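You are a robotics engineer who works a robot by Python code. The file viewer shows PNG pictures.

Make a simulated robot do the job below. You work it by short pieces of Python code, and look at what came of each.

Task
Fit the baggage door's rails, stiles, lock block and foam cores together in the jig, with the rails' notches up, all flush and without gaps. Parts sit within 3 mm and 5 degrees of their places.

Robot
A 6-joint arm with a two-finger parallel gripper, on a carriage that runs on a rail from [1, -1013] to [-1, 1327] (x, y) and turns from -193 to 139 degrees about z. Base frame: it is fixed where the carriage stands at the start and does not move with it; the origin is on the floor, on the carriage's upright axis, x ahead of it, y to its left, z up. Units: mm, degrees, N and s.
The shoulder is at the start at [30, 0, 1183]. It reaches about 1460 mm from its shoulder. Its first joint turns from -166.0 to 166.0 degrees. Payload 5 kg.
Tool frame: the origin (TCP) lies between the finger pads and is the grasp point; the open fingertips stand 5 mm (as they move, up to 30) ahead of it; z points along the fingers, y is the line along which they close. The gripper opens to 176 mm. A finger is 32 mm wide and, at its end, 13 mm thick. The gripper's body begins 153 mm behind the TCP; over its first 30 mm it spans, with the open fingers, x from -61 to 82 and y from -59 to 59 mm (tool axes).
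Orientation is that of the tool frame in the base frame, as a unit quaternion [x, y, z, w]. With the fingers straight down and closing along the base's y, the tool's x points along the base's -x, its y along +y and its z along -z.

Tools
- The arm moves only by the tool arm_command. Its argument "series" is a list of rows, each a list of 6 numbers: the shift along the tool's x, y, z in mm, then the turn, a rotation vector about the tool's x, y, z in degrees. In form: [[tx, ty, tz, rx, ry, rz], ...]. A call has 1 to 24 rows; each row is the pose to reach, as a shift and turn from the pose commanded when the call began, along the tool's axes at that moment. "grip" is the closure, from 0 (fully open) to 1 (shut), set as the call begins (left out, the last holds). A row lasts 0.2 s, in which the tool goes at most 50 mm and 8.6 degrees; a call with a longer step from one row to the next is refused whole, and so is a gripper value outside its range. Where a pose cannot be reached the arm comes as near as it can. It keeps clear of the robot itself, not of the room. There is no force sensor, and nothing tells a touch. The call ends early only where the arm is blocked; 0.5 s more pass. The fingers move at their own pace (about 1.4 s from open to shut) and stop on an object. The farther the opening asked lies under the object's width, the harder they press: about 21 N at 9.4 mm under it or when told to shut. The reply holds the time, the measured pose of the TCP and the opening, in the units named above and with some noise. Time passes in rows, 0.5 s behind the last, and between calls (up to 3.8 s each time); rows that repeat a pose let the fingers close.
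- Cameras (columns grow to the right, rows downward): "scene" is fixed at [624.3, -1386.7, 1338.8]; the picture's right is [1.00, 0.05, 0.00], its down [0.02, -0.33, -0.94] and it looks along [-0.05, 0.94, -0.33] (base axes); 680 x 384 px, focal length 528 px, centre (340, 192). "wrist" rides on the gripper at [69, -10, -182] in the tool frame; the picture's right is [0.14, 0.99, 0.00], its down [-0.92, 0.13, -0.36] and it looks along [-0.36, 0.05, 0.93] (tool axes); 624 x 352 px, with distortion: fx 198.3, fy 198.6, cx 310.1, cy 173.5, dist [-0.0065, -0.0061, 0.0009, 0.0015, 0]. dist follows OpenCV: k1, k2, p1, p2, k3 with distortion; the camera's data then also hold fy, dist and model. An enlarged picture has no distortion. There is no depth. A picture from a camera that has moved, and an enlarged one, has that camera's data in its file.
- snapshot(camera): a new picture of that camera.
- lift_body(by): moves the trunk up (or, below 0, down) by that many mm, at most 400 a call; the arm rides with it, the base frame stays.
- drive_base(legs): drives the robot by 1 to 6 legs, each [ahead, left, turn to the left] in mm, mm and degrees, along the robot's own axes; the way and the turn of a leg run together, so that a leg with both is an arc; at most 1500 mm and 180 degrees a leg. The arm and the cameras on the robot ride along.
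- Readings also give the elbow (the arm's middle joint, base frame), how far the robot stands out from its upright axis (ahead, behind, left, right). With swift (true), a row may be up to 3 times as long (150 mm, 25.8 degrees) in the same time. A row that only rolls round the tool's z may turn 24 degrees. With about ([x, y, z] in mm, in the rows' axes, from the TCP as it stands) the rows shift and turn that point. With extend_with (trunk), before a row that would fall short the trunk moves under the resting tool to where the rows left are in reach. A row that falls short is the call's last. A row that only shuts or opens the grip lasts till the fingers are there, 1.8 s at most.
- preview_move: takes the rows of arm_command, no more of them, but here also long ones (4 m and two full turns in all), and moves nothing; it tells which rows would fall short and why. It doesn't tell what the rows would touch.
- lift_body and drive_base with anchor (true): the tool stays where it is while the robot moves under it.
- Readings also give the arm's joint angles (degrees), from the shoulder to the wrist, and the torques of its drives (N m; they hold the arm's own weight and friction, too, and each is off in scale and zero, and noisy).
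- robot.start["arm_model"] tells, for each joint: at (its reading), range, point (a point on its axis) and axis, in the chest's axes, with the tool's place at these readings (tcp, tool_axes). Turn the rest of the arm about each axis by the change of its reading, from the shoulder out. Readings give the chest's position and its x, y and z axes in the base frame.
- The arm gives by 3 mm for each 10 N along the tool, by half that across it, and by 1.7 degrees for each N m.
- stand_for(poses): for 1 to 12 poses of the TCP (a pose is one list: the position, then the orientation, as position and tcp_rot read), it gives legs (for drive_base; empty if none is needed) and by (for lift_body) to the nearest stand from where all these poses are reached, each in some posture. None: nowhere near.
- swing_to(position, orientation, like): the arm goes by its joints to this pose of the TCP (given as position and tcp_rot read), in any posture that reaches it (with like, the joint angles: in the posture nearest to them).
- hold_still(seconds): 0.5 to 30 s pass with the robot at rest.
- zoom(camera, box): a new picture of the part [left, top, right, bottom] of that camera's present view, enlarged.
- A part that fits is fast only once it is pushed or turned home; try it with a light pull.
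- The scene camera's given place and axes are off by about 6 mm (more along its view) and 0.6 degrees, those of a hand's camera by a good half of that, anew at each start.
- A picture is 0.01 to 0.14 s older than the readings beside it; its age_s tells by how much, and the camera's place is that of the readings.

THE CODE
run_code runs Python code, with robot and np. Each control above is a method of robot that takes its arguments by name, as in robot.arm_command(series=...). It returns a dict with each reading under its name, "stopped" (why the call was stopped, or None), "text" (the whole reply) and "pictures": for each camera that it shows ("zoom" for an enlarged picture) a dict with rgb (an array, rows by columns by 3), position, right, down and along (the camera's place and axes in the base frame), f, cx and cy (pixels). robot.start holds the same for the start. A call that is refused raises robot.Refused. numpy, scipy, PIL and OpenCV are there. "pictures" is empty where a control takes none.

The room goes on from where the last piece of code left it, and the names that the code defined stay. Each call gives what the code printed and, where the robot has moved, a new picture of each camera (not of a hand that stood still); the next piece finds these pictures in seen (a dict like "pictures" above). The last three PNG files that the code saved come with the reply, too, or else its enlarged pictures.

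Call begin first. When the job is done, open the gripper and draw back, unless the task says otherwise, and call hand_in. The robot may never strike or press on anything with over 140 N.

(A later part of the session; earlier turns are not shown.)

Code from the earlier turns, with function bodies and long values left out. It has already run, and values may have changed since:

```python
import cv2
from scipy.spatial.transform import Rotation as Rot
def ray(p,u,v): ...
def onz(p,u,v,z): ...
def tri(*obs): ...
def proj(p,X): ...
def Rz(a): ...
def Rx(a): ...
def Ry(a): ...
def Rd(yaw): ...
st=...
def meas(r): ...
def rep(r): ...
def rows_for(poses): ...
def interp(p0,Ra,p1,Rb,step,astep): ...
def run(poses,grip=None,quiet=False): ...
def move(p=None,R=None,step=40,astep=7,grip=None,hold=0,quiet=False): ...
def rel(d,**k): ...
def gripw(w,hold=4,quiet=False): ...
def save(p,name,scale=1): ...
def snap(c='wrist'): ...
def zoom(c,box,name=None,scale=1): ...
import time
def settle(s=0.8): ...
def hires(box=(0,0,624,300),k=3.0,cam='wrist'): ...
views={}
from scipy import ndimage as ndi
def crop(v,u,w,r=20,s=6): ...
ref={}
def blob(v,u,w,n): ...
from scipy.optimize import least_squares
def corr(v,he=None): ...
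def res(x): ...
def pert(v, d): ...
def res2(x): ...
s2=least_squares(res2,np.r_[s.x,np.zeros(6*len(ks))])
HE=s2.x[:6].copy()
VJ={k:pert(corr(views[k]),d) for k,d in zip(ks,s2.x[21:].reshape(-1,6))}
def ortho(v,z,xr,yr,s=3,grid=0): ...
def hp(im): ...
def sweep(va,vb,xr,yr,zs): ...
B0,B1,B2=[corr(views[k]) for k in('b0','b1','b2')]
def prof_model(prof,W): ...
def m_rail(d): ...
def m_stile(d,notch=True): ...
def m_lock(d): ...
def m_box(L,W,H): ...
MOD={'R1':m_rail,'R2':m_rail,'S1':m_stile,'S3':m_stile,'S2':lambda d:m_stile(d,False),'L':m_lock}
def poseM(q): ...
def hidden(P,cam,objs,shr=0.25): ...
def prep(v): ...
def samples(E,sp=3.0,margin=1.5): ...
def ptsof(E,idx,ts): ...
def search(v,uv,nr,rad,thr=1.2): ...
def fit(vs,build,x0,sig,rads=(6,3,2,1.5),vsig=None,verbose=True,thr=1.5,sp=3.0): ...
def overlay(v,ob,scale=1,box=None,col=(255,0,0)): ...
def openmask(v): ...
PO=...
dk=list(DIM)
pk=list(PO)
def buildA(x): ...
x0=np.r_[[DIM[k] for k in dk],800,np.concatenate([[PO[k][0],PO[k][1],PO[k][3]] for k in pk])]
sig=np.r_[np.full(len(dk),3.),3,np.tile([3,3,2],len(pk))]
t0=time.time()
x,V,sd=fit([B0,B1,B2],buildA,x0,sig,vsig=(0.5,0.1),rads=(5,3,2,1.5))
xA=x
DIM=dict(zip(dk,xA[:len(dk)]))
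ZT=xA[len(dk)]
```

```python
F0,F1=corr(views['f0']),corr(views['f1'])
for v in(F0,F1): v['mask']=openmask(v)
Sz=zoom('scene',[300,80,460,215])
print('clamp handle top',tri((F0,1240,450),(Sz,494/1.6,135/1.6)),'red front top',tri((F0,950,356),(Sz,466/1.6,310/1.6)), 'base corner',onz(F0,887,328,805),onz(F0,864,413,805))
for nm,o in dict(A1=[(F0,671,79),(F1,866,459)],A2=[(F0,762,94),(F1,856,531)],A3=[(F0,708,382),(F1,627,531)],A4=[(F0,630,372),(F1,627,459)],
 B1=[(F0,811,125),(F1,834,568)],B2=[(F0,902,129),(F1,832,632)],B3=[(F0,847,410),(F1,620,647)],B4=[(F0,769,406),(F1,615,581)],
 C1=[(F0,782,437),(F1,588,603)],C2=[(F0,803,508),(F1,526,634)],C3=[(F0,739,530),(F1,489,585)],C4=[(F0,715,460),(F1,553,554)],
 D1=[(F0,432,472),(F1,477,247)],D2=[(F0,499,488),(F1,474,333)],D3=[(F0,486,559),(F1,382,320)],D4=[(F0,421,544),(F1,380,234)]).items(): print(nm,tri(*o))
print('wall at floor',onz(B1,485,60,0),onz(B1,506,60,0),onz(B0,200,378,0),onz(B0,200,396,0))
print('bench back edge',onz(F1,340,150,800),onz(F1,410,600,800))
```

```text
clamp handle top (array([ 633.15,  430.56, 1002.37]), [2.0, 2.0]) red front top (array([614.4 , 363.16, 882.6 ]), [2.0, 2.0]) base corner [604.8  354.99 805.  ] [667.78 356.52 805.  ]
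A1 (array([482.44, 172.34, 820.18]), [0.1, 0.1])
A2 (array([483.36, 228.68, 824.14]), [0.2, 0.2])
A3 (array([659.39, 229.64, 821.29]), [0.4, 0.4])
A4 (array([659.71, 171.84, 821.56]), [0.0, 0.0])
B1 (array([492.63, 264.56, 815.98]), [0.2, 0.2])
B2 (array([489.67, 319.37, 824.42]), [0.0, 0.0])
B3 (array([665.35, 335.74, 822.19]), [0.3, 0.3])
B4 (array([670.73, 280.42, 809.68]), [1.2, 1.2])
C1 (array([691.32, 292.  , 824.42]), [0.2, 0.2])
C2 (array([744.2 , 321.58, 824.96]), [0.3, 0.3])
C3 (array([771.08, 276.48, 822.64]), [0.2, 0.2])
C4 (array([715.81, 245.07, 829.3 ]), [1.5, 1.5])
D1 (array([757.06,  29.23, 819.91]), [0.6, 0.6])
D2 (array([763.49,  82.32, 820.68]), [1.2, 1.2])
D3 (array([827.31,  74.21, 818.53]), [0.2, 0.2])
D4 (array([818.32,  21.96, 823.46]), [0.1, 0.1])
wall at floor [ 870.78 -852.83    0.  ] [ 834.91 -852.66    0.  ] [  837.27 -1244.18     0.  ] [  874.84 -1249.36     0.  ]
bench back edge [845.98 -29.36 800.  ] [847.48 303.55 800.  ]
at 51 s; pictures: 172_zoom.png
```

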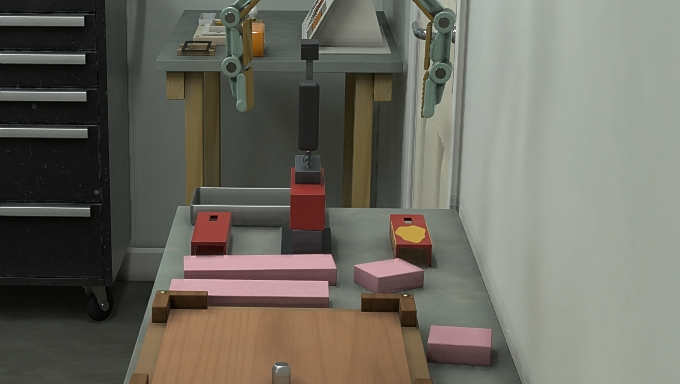

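```python
for k in VJ: VJ[k]['mask']=openmask(VJ[k])
def buildF(x):
    o=[]
    for i,n in enumerate('ABCD'):
        a=x[1+6*i:7+6*i];o.append(('F'+n,poseM([a[0],a[1],x[0],a[2]]),*m_box(*a[3:]),True))
    o.append(('jig',poseM([610.8,-11.7,800,0]),np.zeros((0,2,3)),[((-139,-152,0),(139,152,18))],False))
    return o
x0=[800.8, 571.2,200.6,0,177,57.5,21, 579.5,300,5.3,177,57.5,21, 730.5,284,30,62,53.5,21, 791.5,52,-7,62.5,53.5,21]
xF,V,sd=fit([F0,F1,VJ['j0'],VJ['j2'],VJ['j4'],VJ['j6']],buildF,x0,[0.5]+[3,3,3,3,3,3]*4,vsig=(0.5,0.1),rads=(5,3,2,1.5))
print(xF[0]);print(xF[1:].reshape(4,6));print(sd[1:].reshape(4,6))
save(overlay(V[0],buildF(xF),2,(400,50,950,580)),'a.png')
def buildJ(x):
    cx,cy,yaw,zs,hx,hy,t,zt,la,lb,mz,ml,pr=x
    bx=[]
    for sx in(-1,1):
        for sy in(-1,1):
            a=sorted([sx*(hx+t),sx*(hx-la)]);b=sorted([sy*hy,sy*(hy+t)]);bx.append(((a[0],b[0],-2),(a[1],b[1],zt)))
            a=sorted([sx*(hx+t),sx*hx]);b=sorted([sy*hy,sy*(hy-lb)]);bx.append(((a[0],b[0],-2),(a[1],b[1],zt)))
    bx.append(((-ml/2,-hy-t,-2),(ml/2,-hy,mz)))
    E=[]
    for lo,hi in bx:
        c=[(lo[0],lo[1]),(hi[0],lo[1]),(hi[0],hi[1]),(lo[0],hi[1])]
        for i in range(4): E.append(((*c[i],hi[2]),(*c[(i+1)%4],hi[2])))
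    c=[(-hx+pr,-hy+pr),(hx-pr,-hy+pr),(hx-pr,hy-pr),(-hx+pr,hy-pr)]
    for i in range(4): E.append(((*c[i],0),(*c[(i+1)%4],0)))
    bx.append(((-hx-t,-hy-t,-20),(hx+t,hy+t,-2)))
    return [('J',poseM([cx,cy,zs,yaw]),np.array(E,float),bx,True)]
xJ,V,sd=fit(list(VJ.values()),buildJ,[610.9,-11.7,0,820.3,122.8,136.5,16,16,40,40,9,48,0.5],[2,2,1,2,2,2,2,3,3,3,4,3,1],vsig=(0.3,0.05),rads=(4,3,2,1.5))
print(xJ);print(sd)
save(overlay(V[3],buildJ(xJ),2,(320,40,1040,690)),'b.png')
```

```text
n 2638 median|r| 0.1
800.6437432377704
[[570.92 200.09   0.   177.87  58.49  20.6 ]
 [579.59 299.34   4.93 177.83  58.5   20.65]
 [731.63 284.69  29.39  63.17  54.09  20.12]
 [791.76  51.    -7.83  63.19  54.28  20.22]]
[[0.35 0.38 0.05 0.25 0.09 0.13]
 [0.37 0.48 0.05 0.25 0.1  0.1 ]
 [0.41 0.5  0.2  0.21 0.19 0.41]
 [0.45 0.35 0.12 0.15 0.13 0.3 ]]
n 4290 median|r| 0.11
[610.92 -11.81  -0.05 820.85 122.76 136.77  15.53  15.33  39.91  39.97   8.33  47.59   0.9 ]
[0.15 0.14 0.02 0.51 0.17 0.19 0.03 0.11 0.08 0.08 0.15 0.23 0.04]
at 51 s; pictures: a.png, b.png
```

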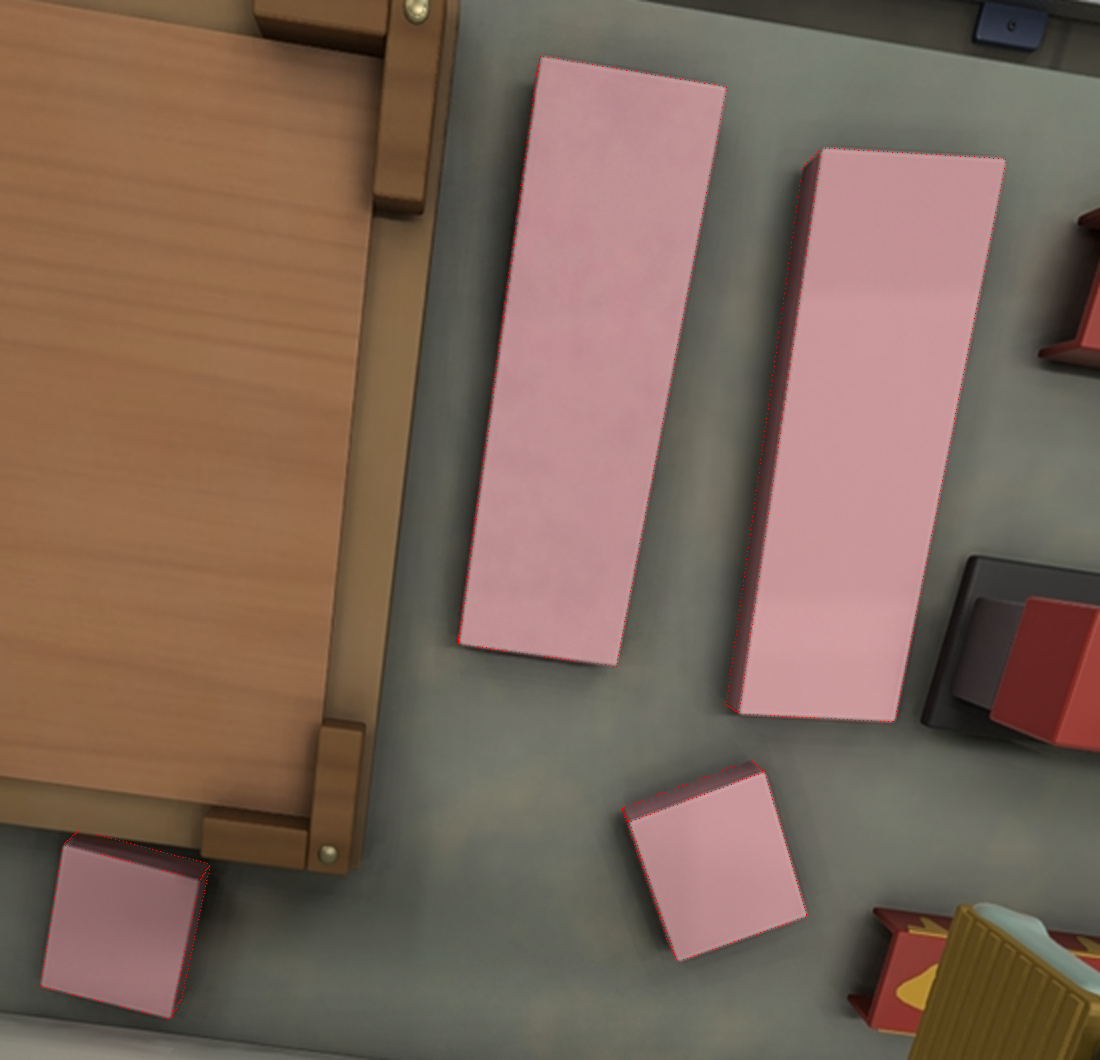

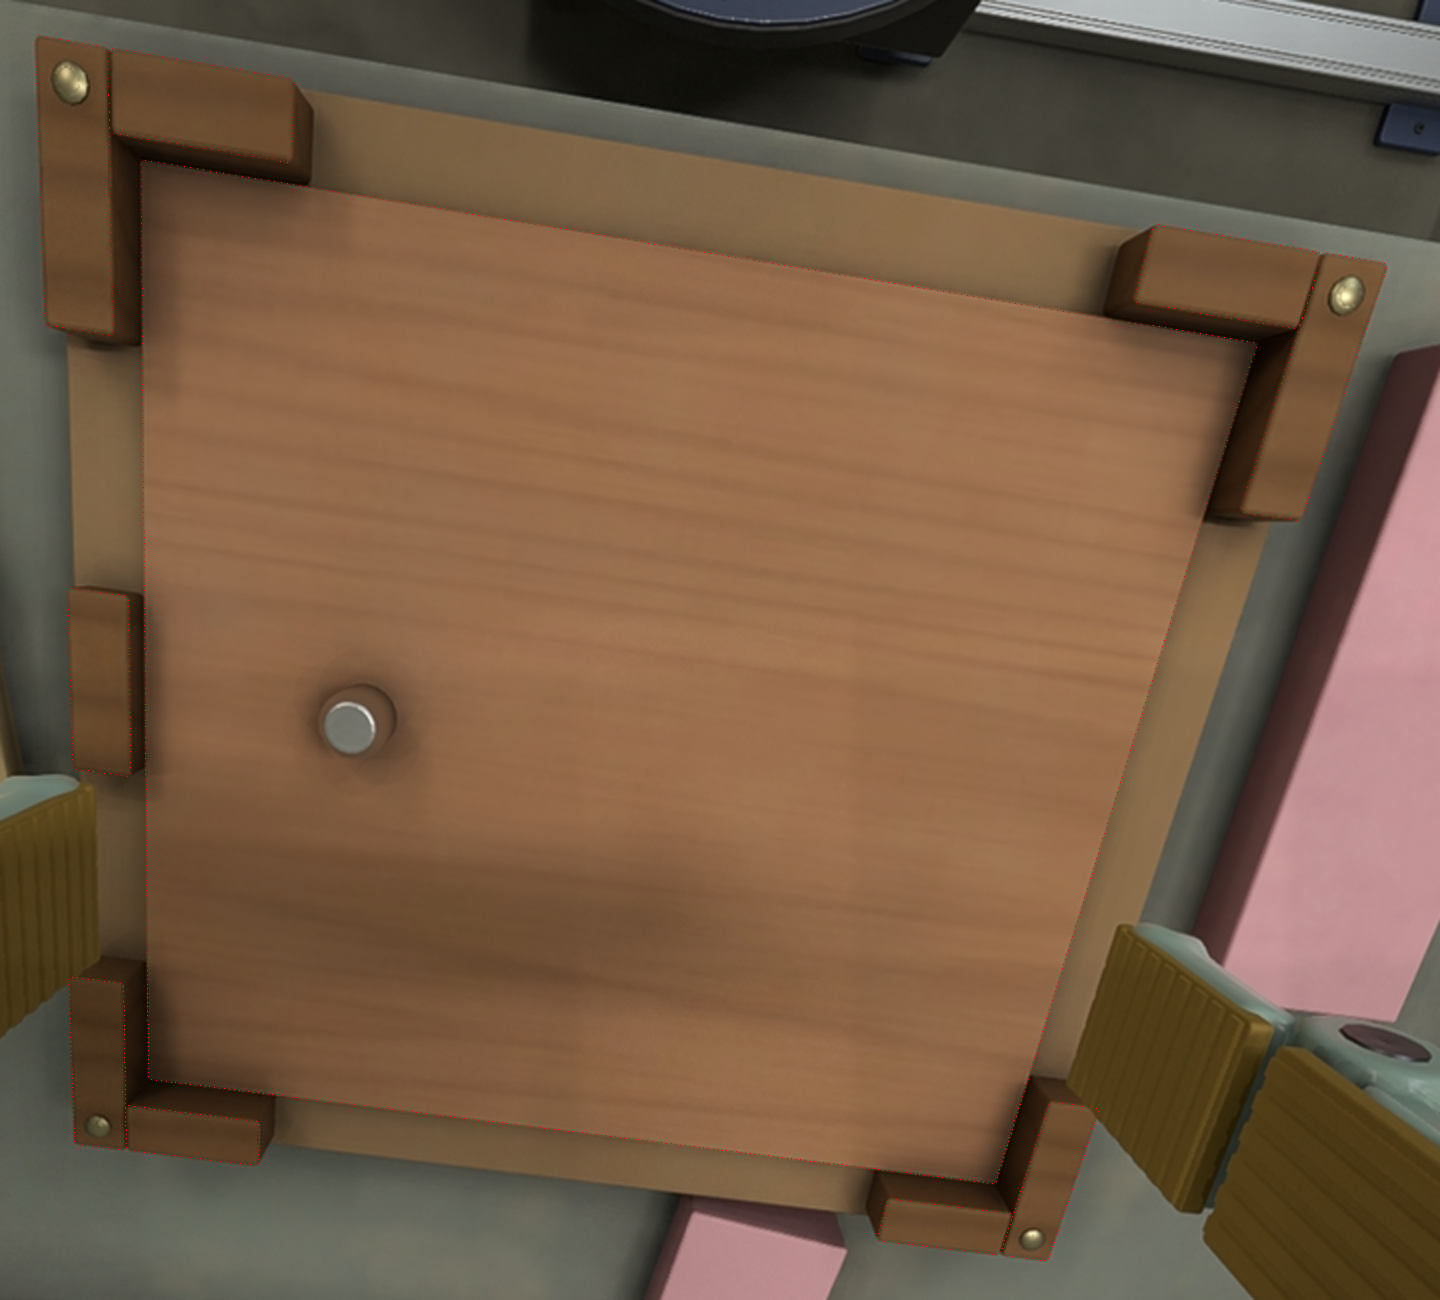

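```python
for i,n in enumerate('ABCD'): a=xF[1+6*i:7+6*i];PO['F'+n]=[a[0],a[1],ZT,a[2]]
move([620,-100,1040],Rd(90),quiet=True);move([620,-450,960],Rd(90),quiet=True);settle(1.2);rep(st['last'])
fing={}
for w in(176,75,60,45,32,0):
    gripw(w,hold=7);settle(0.5)
    fing[w]=(st['last']['grip_width'],meas(st['last']),zoom('scene',[275,110,455,255]),zoom('wrist',[170,90,450,280]))
save(np.vstack([np.hstack([fing[w][2]['rgb'][:,100:580] for w in ws]) for ws in((176,75,60),(45,32,0))]),'a.png')
save(np.vstack([np.hstack([fing[w][3]['rgb'] for w in ws]) for ws in((176,75),(60,45),(32,0))]),'b.png')
zoom('scene',[260,0,460,250],'c.png',2)
```

```text
t 56.0 pos [ 620.5 -451.4  958.4] err [ 0.5 -1.4 -1.6] rerr [-0.08, 0.24, 0.08] w 176.2 stop None
t 57.4 pos [ 620.5 -451.4  958.4] err [ 0.5 -1.4 -1.6] rerr [-0.08, 0.24, 0.0] w 176.2 stop None
t 60.3 pos [ 620.6 -451.4  958.3] err [ 0.6 -1.4 -1.7] rerr [-0.08, 0.24, 0.08] w 74.7 stop None
t 62.8 pos [ 620.6 -451.4  958.3] err [ 0.6 -1.4 -1.7] rerr [-0.08, 0.24, 0.08] w 59.9 stop None
t 65.3 pos [ 620.6 -451.3  958.3] err [ 0.6 -1.3 -1.7] rerr [-0.08, 0.24, 0.08] w 44.9 stop None
t 67.7 pos [ 620.6 -451.3  958.3] err [ 0.6 -1.3 -1.7] rerr [-0.08, 0.24, 0.08] w 31.8 stop None
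t 70.1 pos [ 620.6 -451.3  958.3] err [ 0.6 -1.3 -1.7] rerr [-0.08, 0.24, 0.0] w 0.1 stop None
at 71 s; pictures: scene, wrist, a.png, b.png, c.png
```

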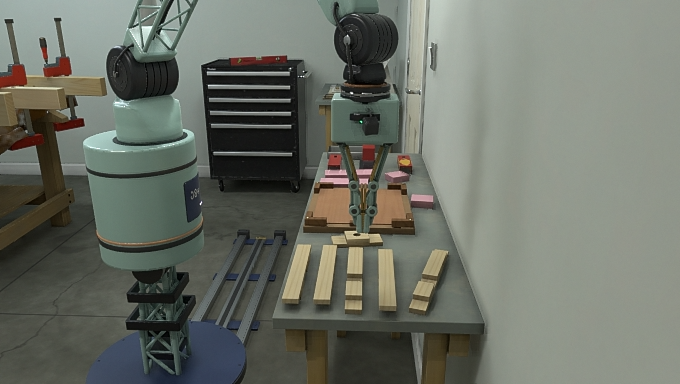

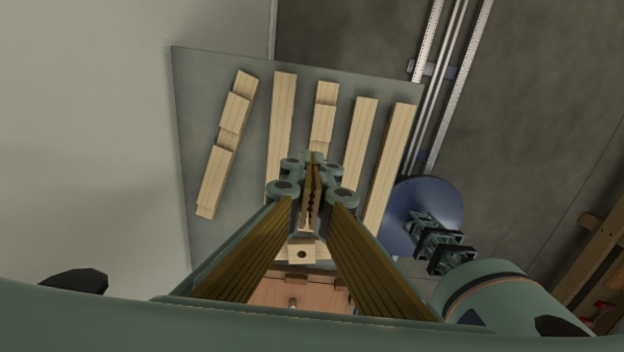

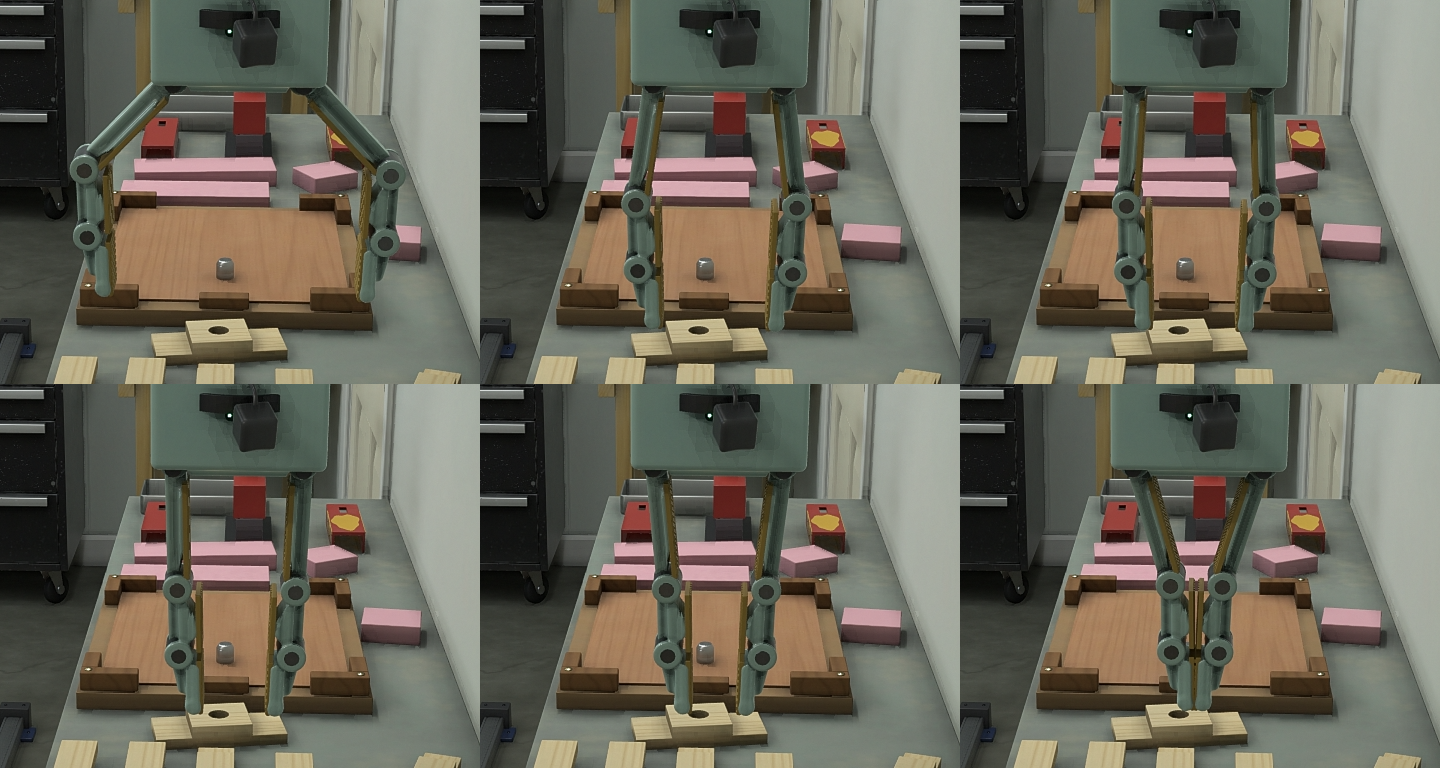

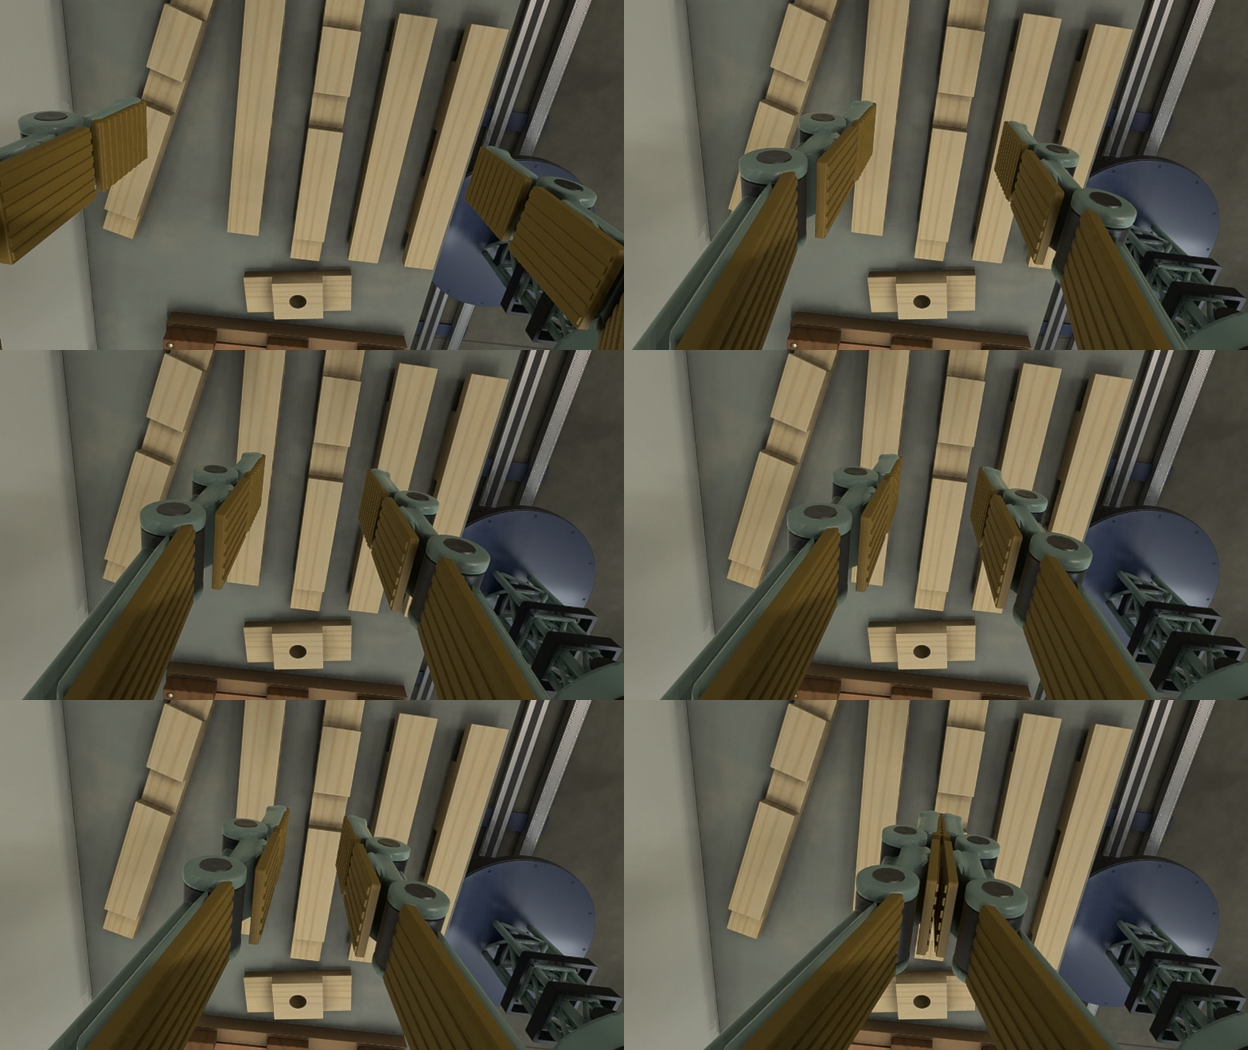

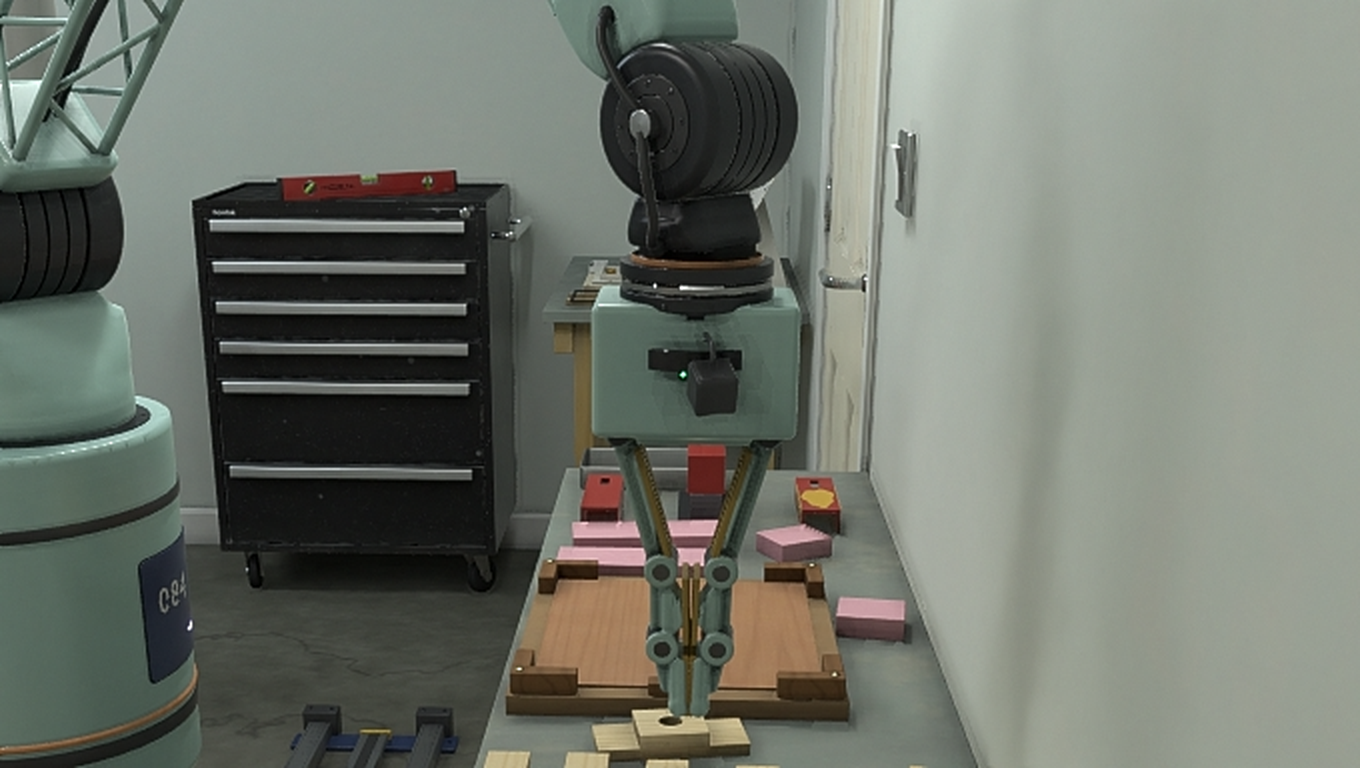

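```python
# exact camera-in-tool (nominal) from the stored views
Cs=[];ts_=[]
for k,v in views.items():
    p,R=v['tcp'];cp,C=v['raw'];Cs.append(R.T@C);ts_.append(R.T@(cp-p))
CT=Rot.from_matrix(Cs).mean().as_matrix();TT=np.mean(ts_,0);print(TT,np.std(ts_,0))
def tool_of(v):
    """tool pose that goes with a (corrected) view"""
    C=np.stack([v['right'],v['down'],v['along']],1);U,_,Vt=np.linalg.svd(C);C=U@Vt
    C0=C@Rot.from_rotvec(HE[3:],degrees=True).as_matrix().T;R=C0@CT.T
    return v['position']-C0@HE[:3]-R@TT,R
def read():
    p=snap();return tool_of(corr(p))
def goto(p,R,step=30,tol=0.25,atol=0.08,n=3,quiet=False,astep=7):
    p=np.array(p,float)
    move(p+st.get('off',0),R,step=step,astep=astep,quiet=True);settle(0.7)
    for i in range(n+1):
        mp,mR=read();e=p-mp;er=Rot.from_matrix(R@mR.T).as_rotvec(degrees=True)
        if (np.abs(e).max()<tol and np.abs(er).max()<atol) or i==n: break
        move(st['p']+e,Rot.from_rotvec(er,degrees=True).as_matrix()@st['R'],quiet=True);settle(0.7)
    if not quiet: print('goto',i,'pos',mp,'err',-e,'rerr',-er,'w',st['last']['grip_width'])
def polymask(v,polys):
    m=np.zeros(v['rgb'].shape[:2],np.uint8)
    for pl in polys: cv2.fillPoly(m,[np.array(pl,np.int32)],1)
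    return m.astype(bool)
def fingers(v,w):
    p,R=tool_of(v);bx=[]
    for s in(-1,1):
        for (y0,y1,z0,z1,xx) in((w/2-1,w/2+17,-10,32,18),(w/2-1.5,w/2+29,-75,0,22),(w/2-1.5,max(w/2+29,58),-160,-70,22)):
            a=sorted([s*y0,s*y1]);bx.append(((-xx,a[0],z0),(xx,a[1],z1)))
    bx.append(((-61,-59,-260),(50,59,-153)))
    return ('G',(p,R),np.zeros((0,2,3)),bx,False)
def look(box=(130,0,500,300),k=3.0):
    v=corr(hires(box,k));v['mask']=ndi.binary_dilation(v['rgb'].sum(2)==0,iterations=8);v['w']=st['last']['grip_width'];return v
for n in 'ABCD': MOD['F'+n]=(lambda d:m_box(177.9,58.5,20.6)) if n in'AB' else (lambda d:m_box(63.2,54.2,20.5))
def obj(n,q=None,use=True): return (n,poseM(PO[n] if q is None else q),*MOD[n](DIM),use)
gripw(46,hold=4,quiet=True)
goto([605.7,-403.5,875],Rd(90))
v=look();G=fingers(v,v['w'])
def b(x): return [obj('R1',x),obj('S2',use=False),obj('S3',use=False),G]
x,V,sd=fit([v],b,PO['R1'],[2,2,1.5,1]);print(x,sd,PO['R1'])
save(overlay(v,b(x)),'a.png')
```

```text
[  67.57   -9.5  -182.01] [0.39 1.06 0.85]
goto 3 pos [ 605.03 -405.31  873.61] err [-0.67 -1.81 -1.39] rerr [-0.09  0.17  0.03] w 45.4
n 67 median|r| 0.32
[ 604.16 -405.09  801.05   90.68] [0.1  0.16 1.3  0.13] [np.float64(605.6731780471316), np.float64(-406.5427939644189), np.float64(800.7987823205129), np.float64(89.97910338273905)]
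at 78 s; pictures: scene, wrist, a.png
```

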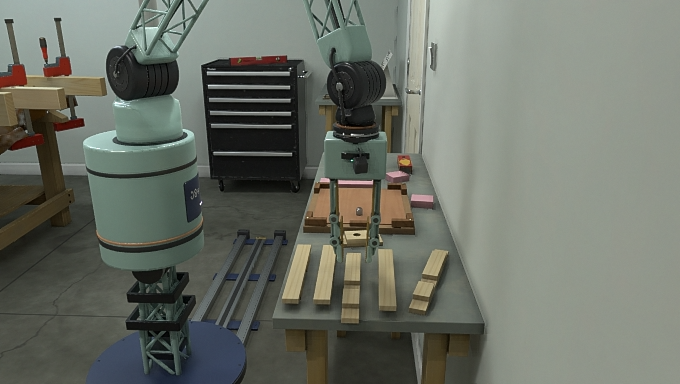

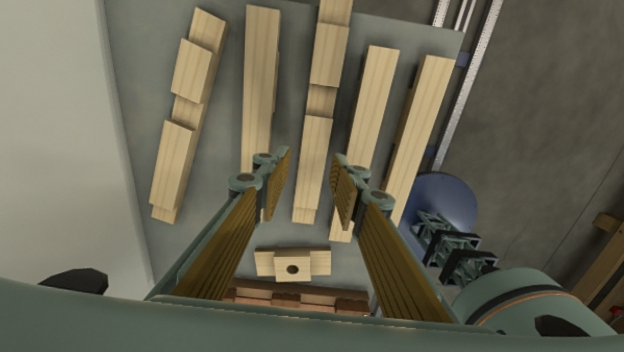

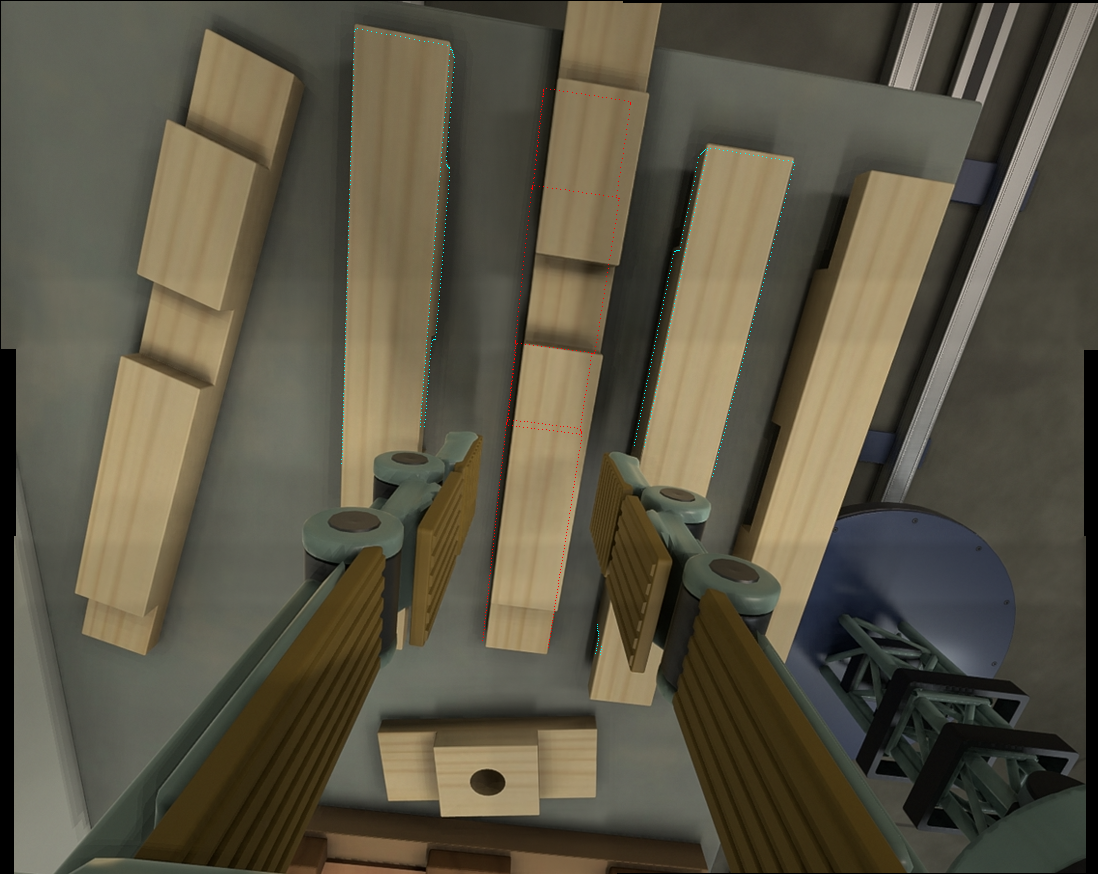

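```python
print(st['p'],Rot.from_matrix(st['R']@Rd(90).T).as_rotvec(degrees=True));print(st['last']['text'])
print(onz(v,540,254,821.6),onz(v,618,265,821.6),onz(v,486,646,811),onz(v,548,653,811))
c=(onz(v,486,646,811)+onz(v,548,653,811))/2
x,V,sd=fit([v],b,[c[0]-1,c[1]-136,ZT,89.5],[2,2,1.5,1],rads=(10,6,3,2,1.5));print(x,sd)
save(overlay(v,b(x)),'a.png');zoom('scene',[290,225,420,335],'b.png',1.5)
```

```text
[ 604.24 -403.26  874.61] [0.06 0.07 0.1 ]
time: 78.1
position: [604.5, -403.6, 874.8]
tcp_rot: [0.707, -0.707, -0.001, 0.001]
grip_width: 45.4
joint angles: [35.1, 43.4, 0.0, 113.8, -0.4, 22.9, -124.7]
joint torques: [0.32, -62.9, 0.89, -9.5, 0.21, 0.28, 0.52]
elbow: [422.0, -274.8, 1624.5]
trunk travel left (down, up): [-150.0, 200.0]
robot x, y, heading: [1.1, -0.6, 0.2]
stands out: [676.0, 247.0, 1557.0, 1243.0]
chest position: [-0.4, -0.6, 1183.3]
chest axes: [[1.0, 0.0, 0.0], [0.0, 1.0, 0.0], [0.0, 0.0, 1.0]]
[ 615.17 -486.22  821.6 ] [ 585.55 -486.53  821.6 ] [ 617.06 -303.69  811.  ] [ 585.33 -303.83  811.  ]
n 101 median|r| 0.07
[ 601.28 -438.05  799.99   89.81] [0.05 0.09 0.26 0.03]
at 78 s; pictures: a.png, b.png
```

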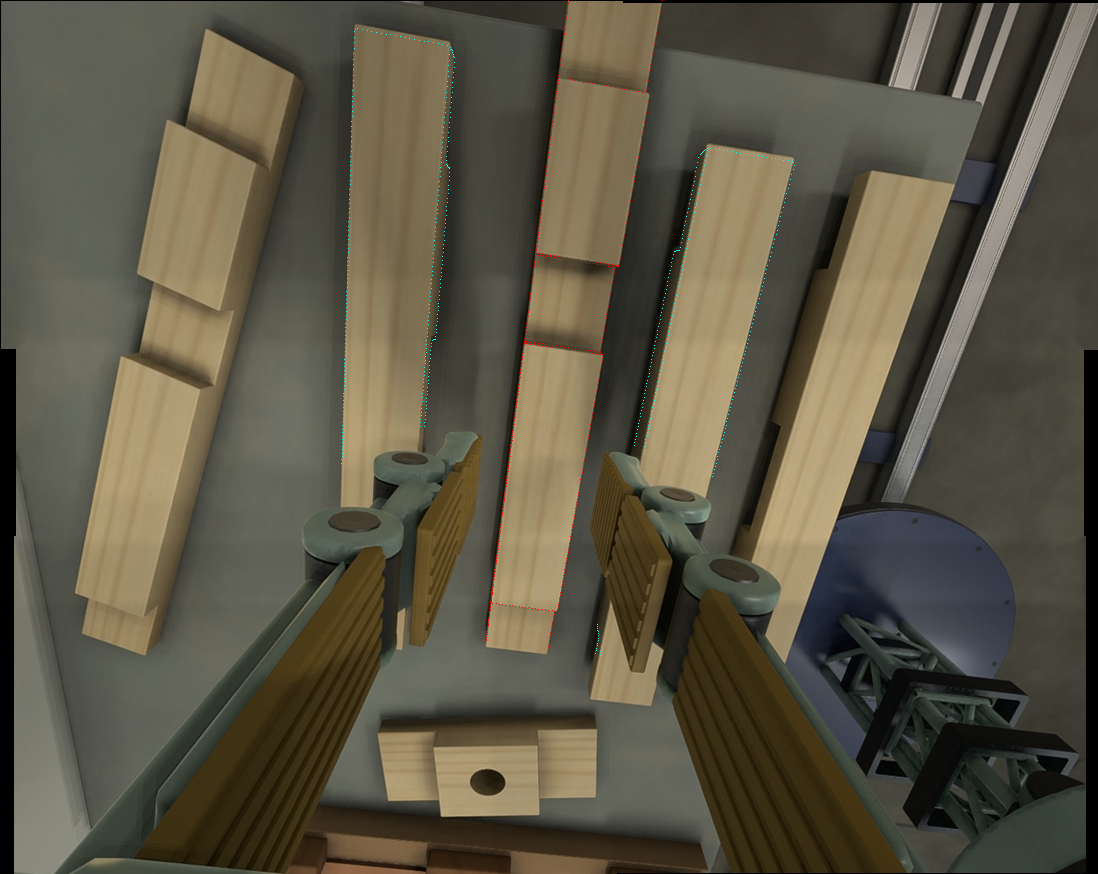

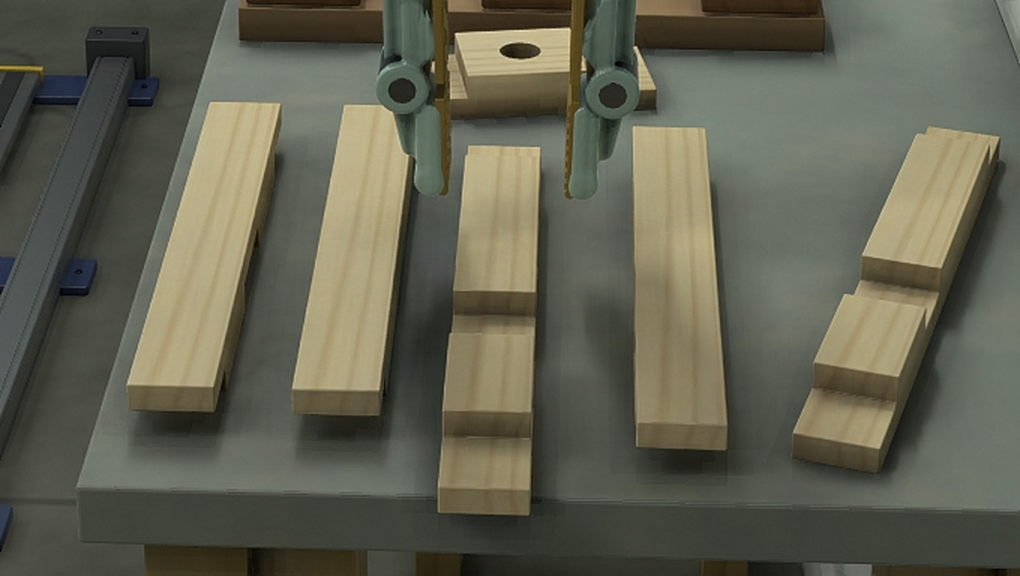

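```python
PO['R1']=[x[0],x[1],ZT,x[3]]
for k,vv in views.items():
    p,R=vv['tcp'];cp,C=vv['raw'];Rc=C@CT.T
    print(k,p,'d base',cp-p-Rc@TT,'d tool',Rc.T@(cp-p)-TT,'rot',Rot.from_matrix(Rc@R.T).as_rotvec(degrees=True))
def alt(vv):
    o=dict(vv);p,R=vv['tcp'];cp,C=vv['raw'];o['raw']=(p+C@CT.T@TT,C);return o
def res3(x):
    he=x[:6];X=dict(zip('ABCDP',x[6:].reshape(5,3)));out=[]
    for k in ref:
        v_=corr(alt(views[k]),he)
        for n in ref[k]: out+=list(proj(v_,X[n])[0]-ref[k][n])
    return np.array(out+list(he[:3]/10)+list(he[3:]/1))
s3=least_squares(res3,s2.x[:21]);print(s3.x[:6]);print(s3.x[6:].reshape(5,3));print(np.sqrt(np.mean(s3.fun[:-6]**2)))
for i in range(4):
    r=settle(1.0);p=snap();print(r['position'],r['tcp_rot'],p['position'],np.array(p['right'])*1000,np.array(p['along'])*1000)
```

```text
j0 [ 637.9   -0.5 1027.4] d base [-0.19 -0.21 -0.35] d tool [ 0.2  -0.21  0.36] rot [-0.01 -0.05  0.11]
j1 [ 620.7    0.7 1010. ] d base [ 1.39 -0.72 -0.59] d tool [ 0.48 -1.5   0.57] rot [ 0.03 -0.01 -0.07]
j2 [ 621.3  -19.4 1008.3] d base [-0.17 -0.07  0.57] d tool [-0.07 -0.18 -0.57] rot [ 0.08  0.04 -0.04]
j3 [619.3 -20.2 950. ] d base [ 0.15  1.03 -0.64] d tool [-0.15  1.03  0.66] rot [-0.02  0.13 -0.02]
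j4 [639.6 -29.1 979.5] d base [ 0.75 -0.32  1.52] d tool [-0.19 -0.34 -1.7 ] rot [-0.04  0.02 -0.05]
j5 [ 619.3  -99.  1000. ] d base [-0.15  0.16 -0.69] d tool [ 0.19 -0.15  0.65] rot [ 0.15 -0.02 -0.1 ]
j6 [ 619.2   60.3 1018.7] d base [ 0.62  2.66 -0.37] d tool [-0.62  2.59 -0.64] rot [ 0.01 -0.09  0.16]
b0 [ 639.3 -391.1  970.6] d base [-0.12  0.48  1.26] d tool [ 0.11  0.46 -1.26] rot [-0.05  0.05 -0.1 ]
b1 [ 630.9 -400.   978.9] d base [ 0.86 -0.14 -0.46] d tool [ 0.   -0.89  0.49] rot [-0.04 -0.06 -0.03]
b2 [ 630.8 -339.7  980.8] d base [-0.42  0.83 -0.41] d tool [ 0.88 -0.31  0.41] rot [0.06 0.01 0.07]
f0 [ 678.   169.3 1057.1] d base [ 0.86  0.7  -1.2 ] d tool [-0.84  0.7   1.18] rot [-0.02 -0.09 -0.02]
f1 [ 660.3  130.6 1039.6] d base [ 1.24 -0.2   0.19] d tool [ 0.01 -1.24 -0.16] rot [0.01 0.05 0.13]
[ 1.5  -0.75  2.82  0.2  -0.36  0.17]
[[ 479.35 -155.33  839.58]
 [ 480.77  132.18  839.33]
 [ 740.7   130.99  839.13]
 [ 739.44 -156.58  839.41]
 [ 609.59  -87.62  841.29]]
0.6590545048789657
[604.5, -403.6, 874.8] [0.707, -0.707, -0.001, 0.001] [ 615.1 -472.6 1055.7] [-990.3 -138.7    4.1] [ -53.9  356.9 -932.6]
[604.5, -403.6, 874.8] [0.707, -0.707, -0.001, 0.001] [ 615.1 -472.6 1055.7] [-990.3 -138.6    4.1] [ -53.9  356.9 -932.6]
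[604.5, -403.6, 874.8] [0.707, -0.707, -0.001, 0.001] [ 615.1 -472.6 1055.7] [-990.3 -138.6    4.2] [ -53.9  356.9 -932.6]
[604.5, -403.6, 874.8] [0.707, -0.707, -0.001, 0.001] [ 615.1 -472.5 1055.7] [-990.3 -138.6    4.1] [ -53.9  356.9 -932.6]
at 82 s; pictures: scene, wrist
```

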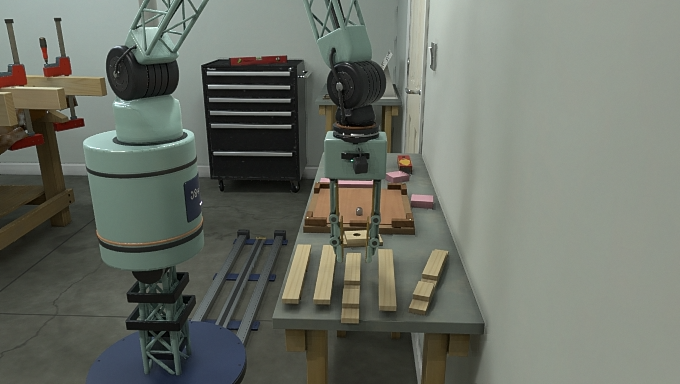

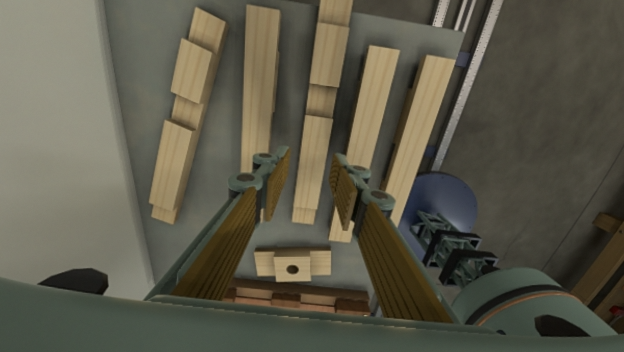

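```python
vv=corr(views['b0'])
a=crop(vv,345,480,70,5);c=crop(vv,885,545,70,5)
save(np.hstack([a,c]),'a.png')
def cam_in_tool(vv):
    p,R=tool_of(vv);o=dict(vv);o.update(position=R.T@(vv['position']-p),right=R.T@vv['right'],down=R.T@vv['down'],along=R.T@vv['along']);return o
ct=cam_in_tool(vv);print(ct['position'])
for (u,w,y) in[(367,433,-88.1),(368,521,-88.1),(884,503,88.1),(853,582,88.1)]:
    o,d=ray(ct,u,w);print(o+d*(y-o[1])/d[1])
ct2=cam_in_tool(v)
for (u,w,y) in[(482,436,-22.7),(609,454,22.7)]:
    o,d=ray(ct2,u,w);print(o+d*(y-o[1])/d[1], o+d*(16-o[0])/d[0])
save(crop(v,545,490,100,5),'b.png')
```

```text
[  67.39   -8.83 -178.85]
[ 14.76 -88.1    3.13]
[-16.73 -88.1    1.95]
[15.76 88.1  -1.04]
[-16.71  88.1    2.34]
[ 15.95 -22.7   23.57] [ 16.   -22.69  23.35]
[18.72 22.7  11.61] [16.   24.46 22.24]
at 82 s; pictures: a.png, b.png
```

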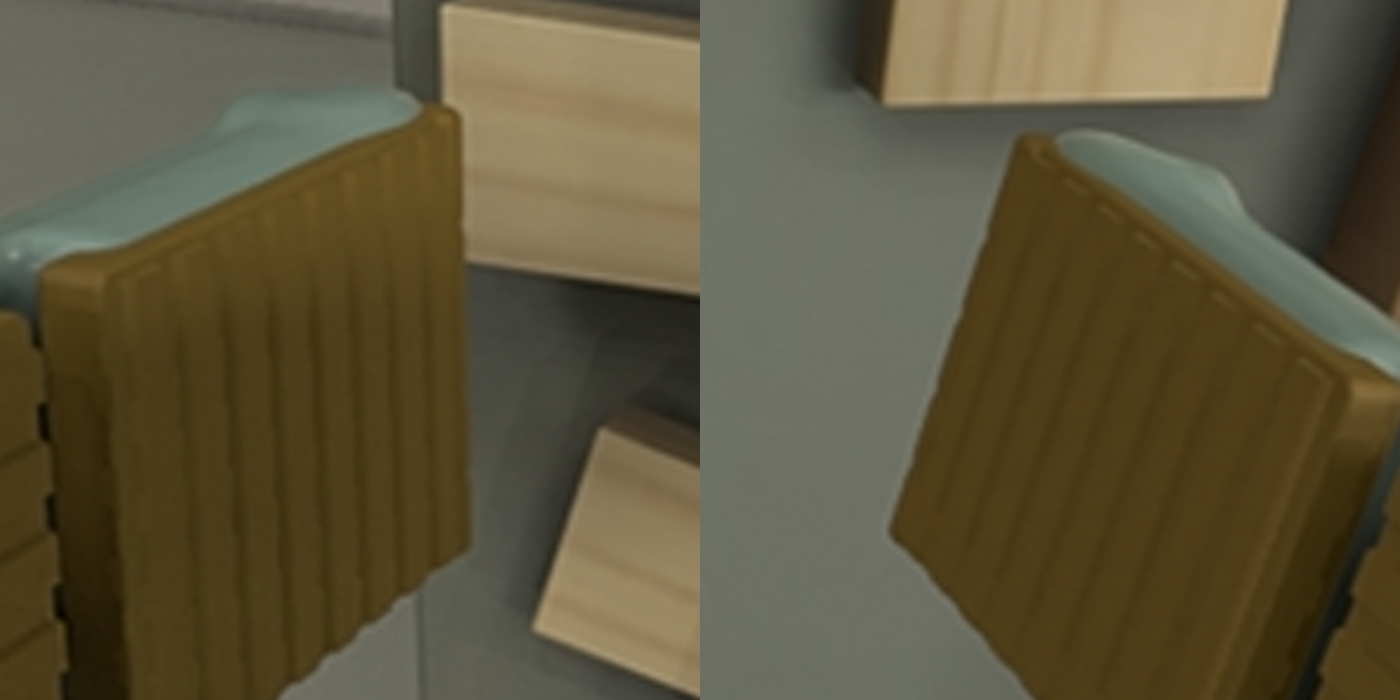

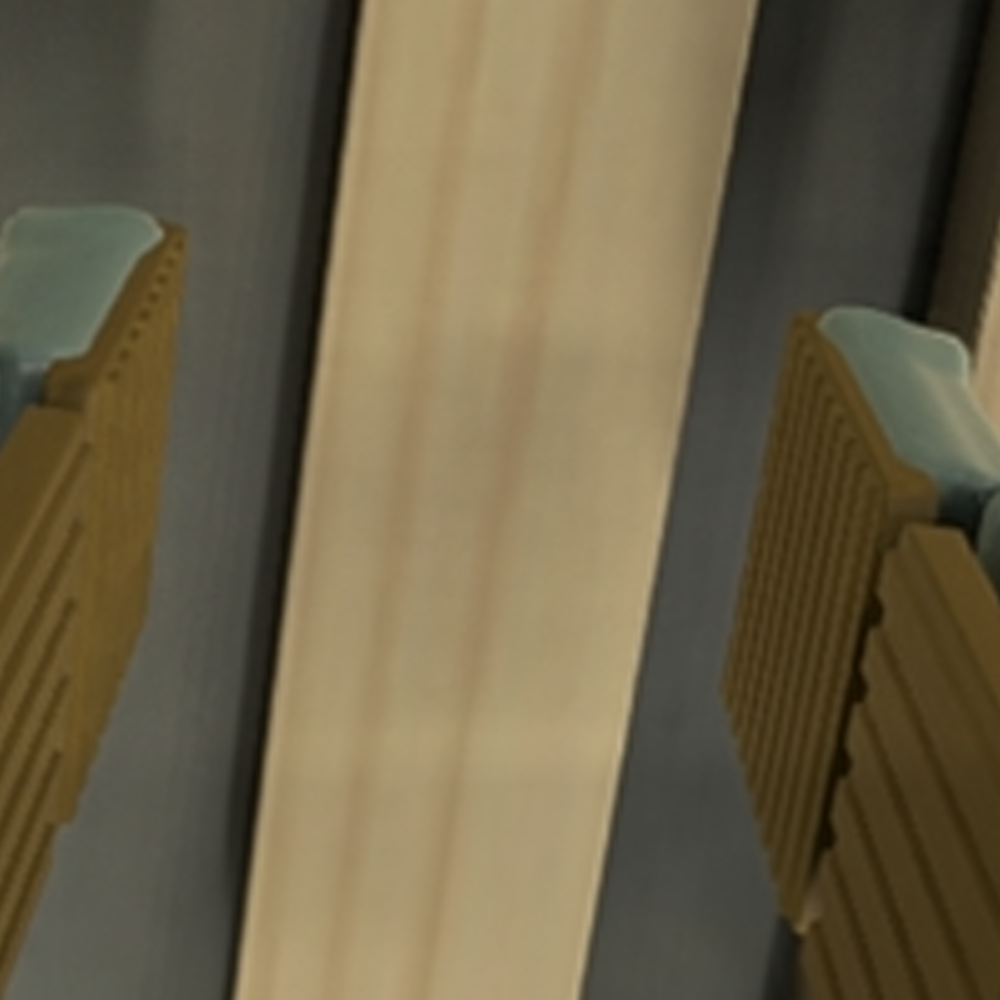

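```python
def goto(p,R=None,step=30,astep=7,wait=0.7,quiet=False):
    move(p,R,step=step,astep=astep,quiet=True);settle(wait)
    if not quiet: rep(st['last'])
def locate(n,others=(),box=(130,0,500,300),rads=(8,5,3,2,1.5),name='a.png'):
    """part lying on the bench: its pose in the frame of the commanded tool pose"""
    v=look(box);p,R=tool_of(v);mp,_=meas(st['last'])
    v=pert(v,np.r_[(mp+st['p'])/2-p,0,0,0]);G=fingers(v,v['w'])
    b=lambda x:[obj(n,x)]+[obj(o,use=False) for o in others]+[G]
    x,V,sd=fit([v],b,PO[n],[4,4,1.5,2],rads=rads);print(n,'now',x,'was',np.array(PO[n]),'sd',sd)
    if name: save(overlay(v,b(x)),name)
    return x,v
gripw(41,hold=3,quiet=True)
goto([601.8,-435,862],Rd(89.8))
x,v=locate('R1',['S2','S3'])
```

```text
t 84.6 pos [ 601.8 -434.6  862.2] err [0.  0.4 0.2] rerr [0.0, 0.16, 0.2] w 40.8 stop None
n 164 median|r| 0.1
R1 now [ 600.43 -435.28  801.2    89.83] was [ 601.28 -438.05  800.8    89.81] sd [0.04 0.05 0.2  0.03]
at 85 s; pictures: scene, wrist, a.png
```

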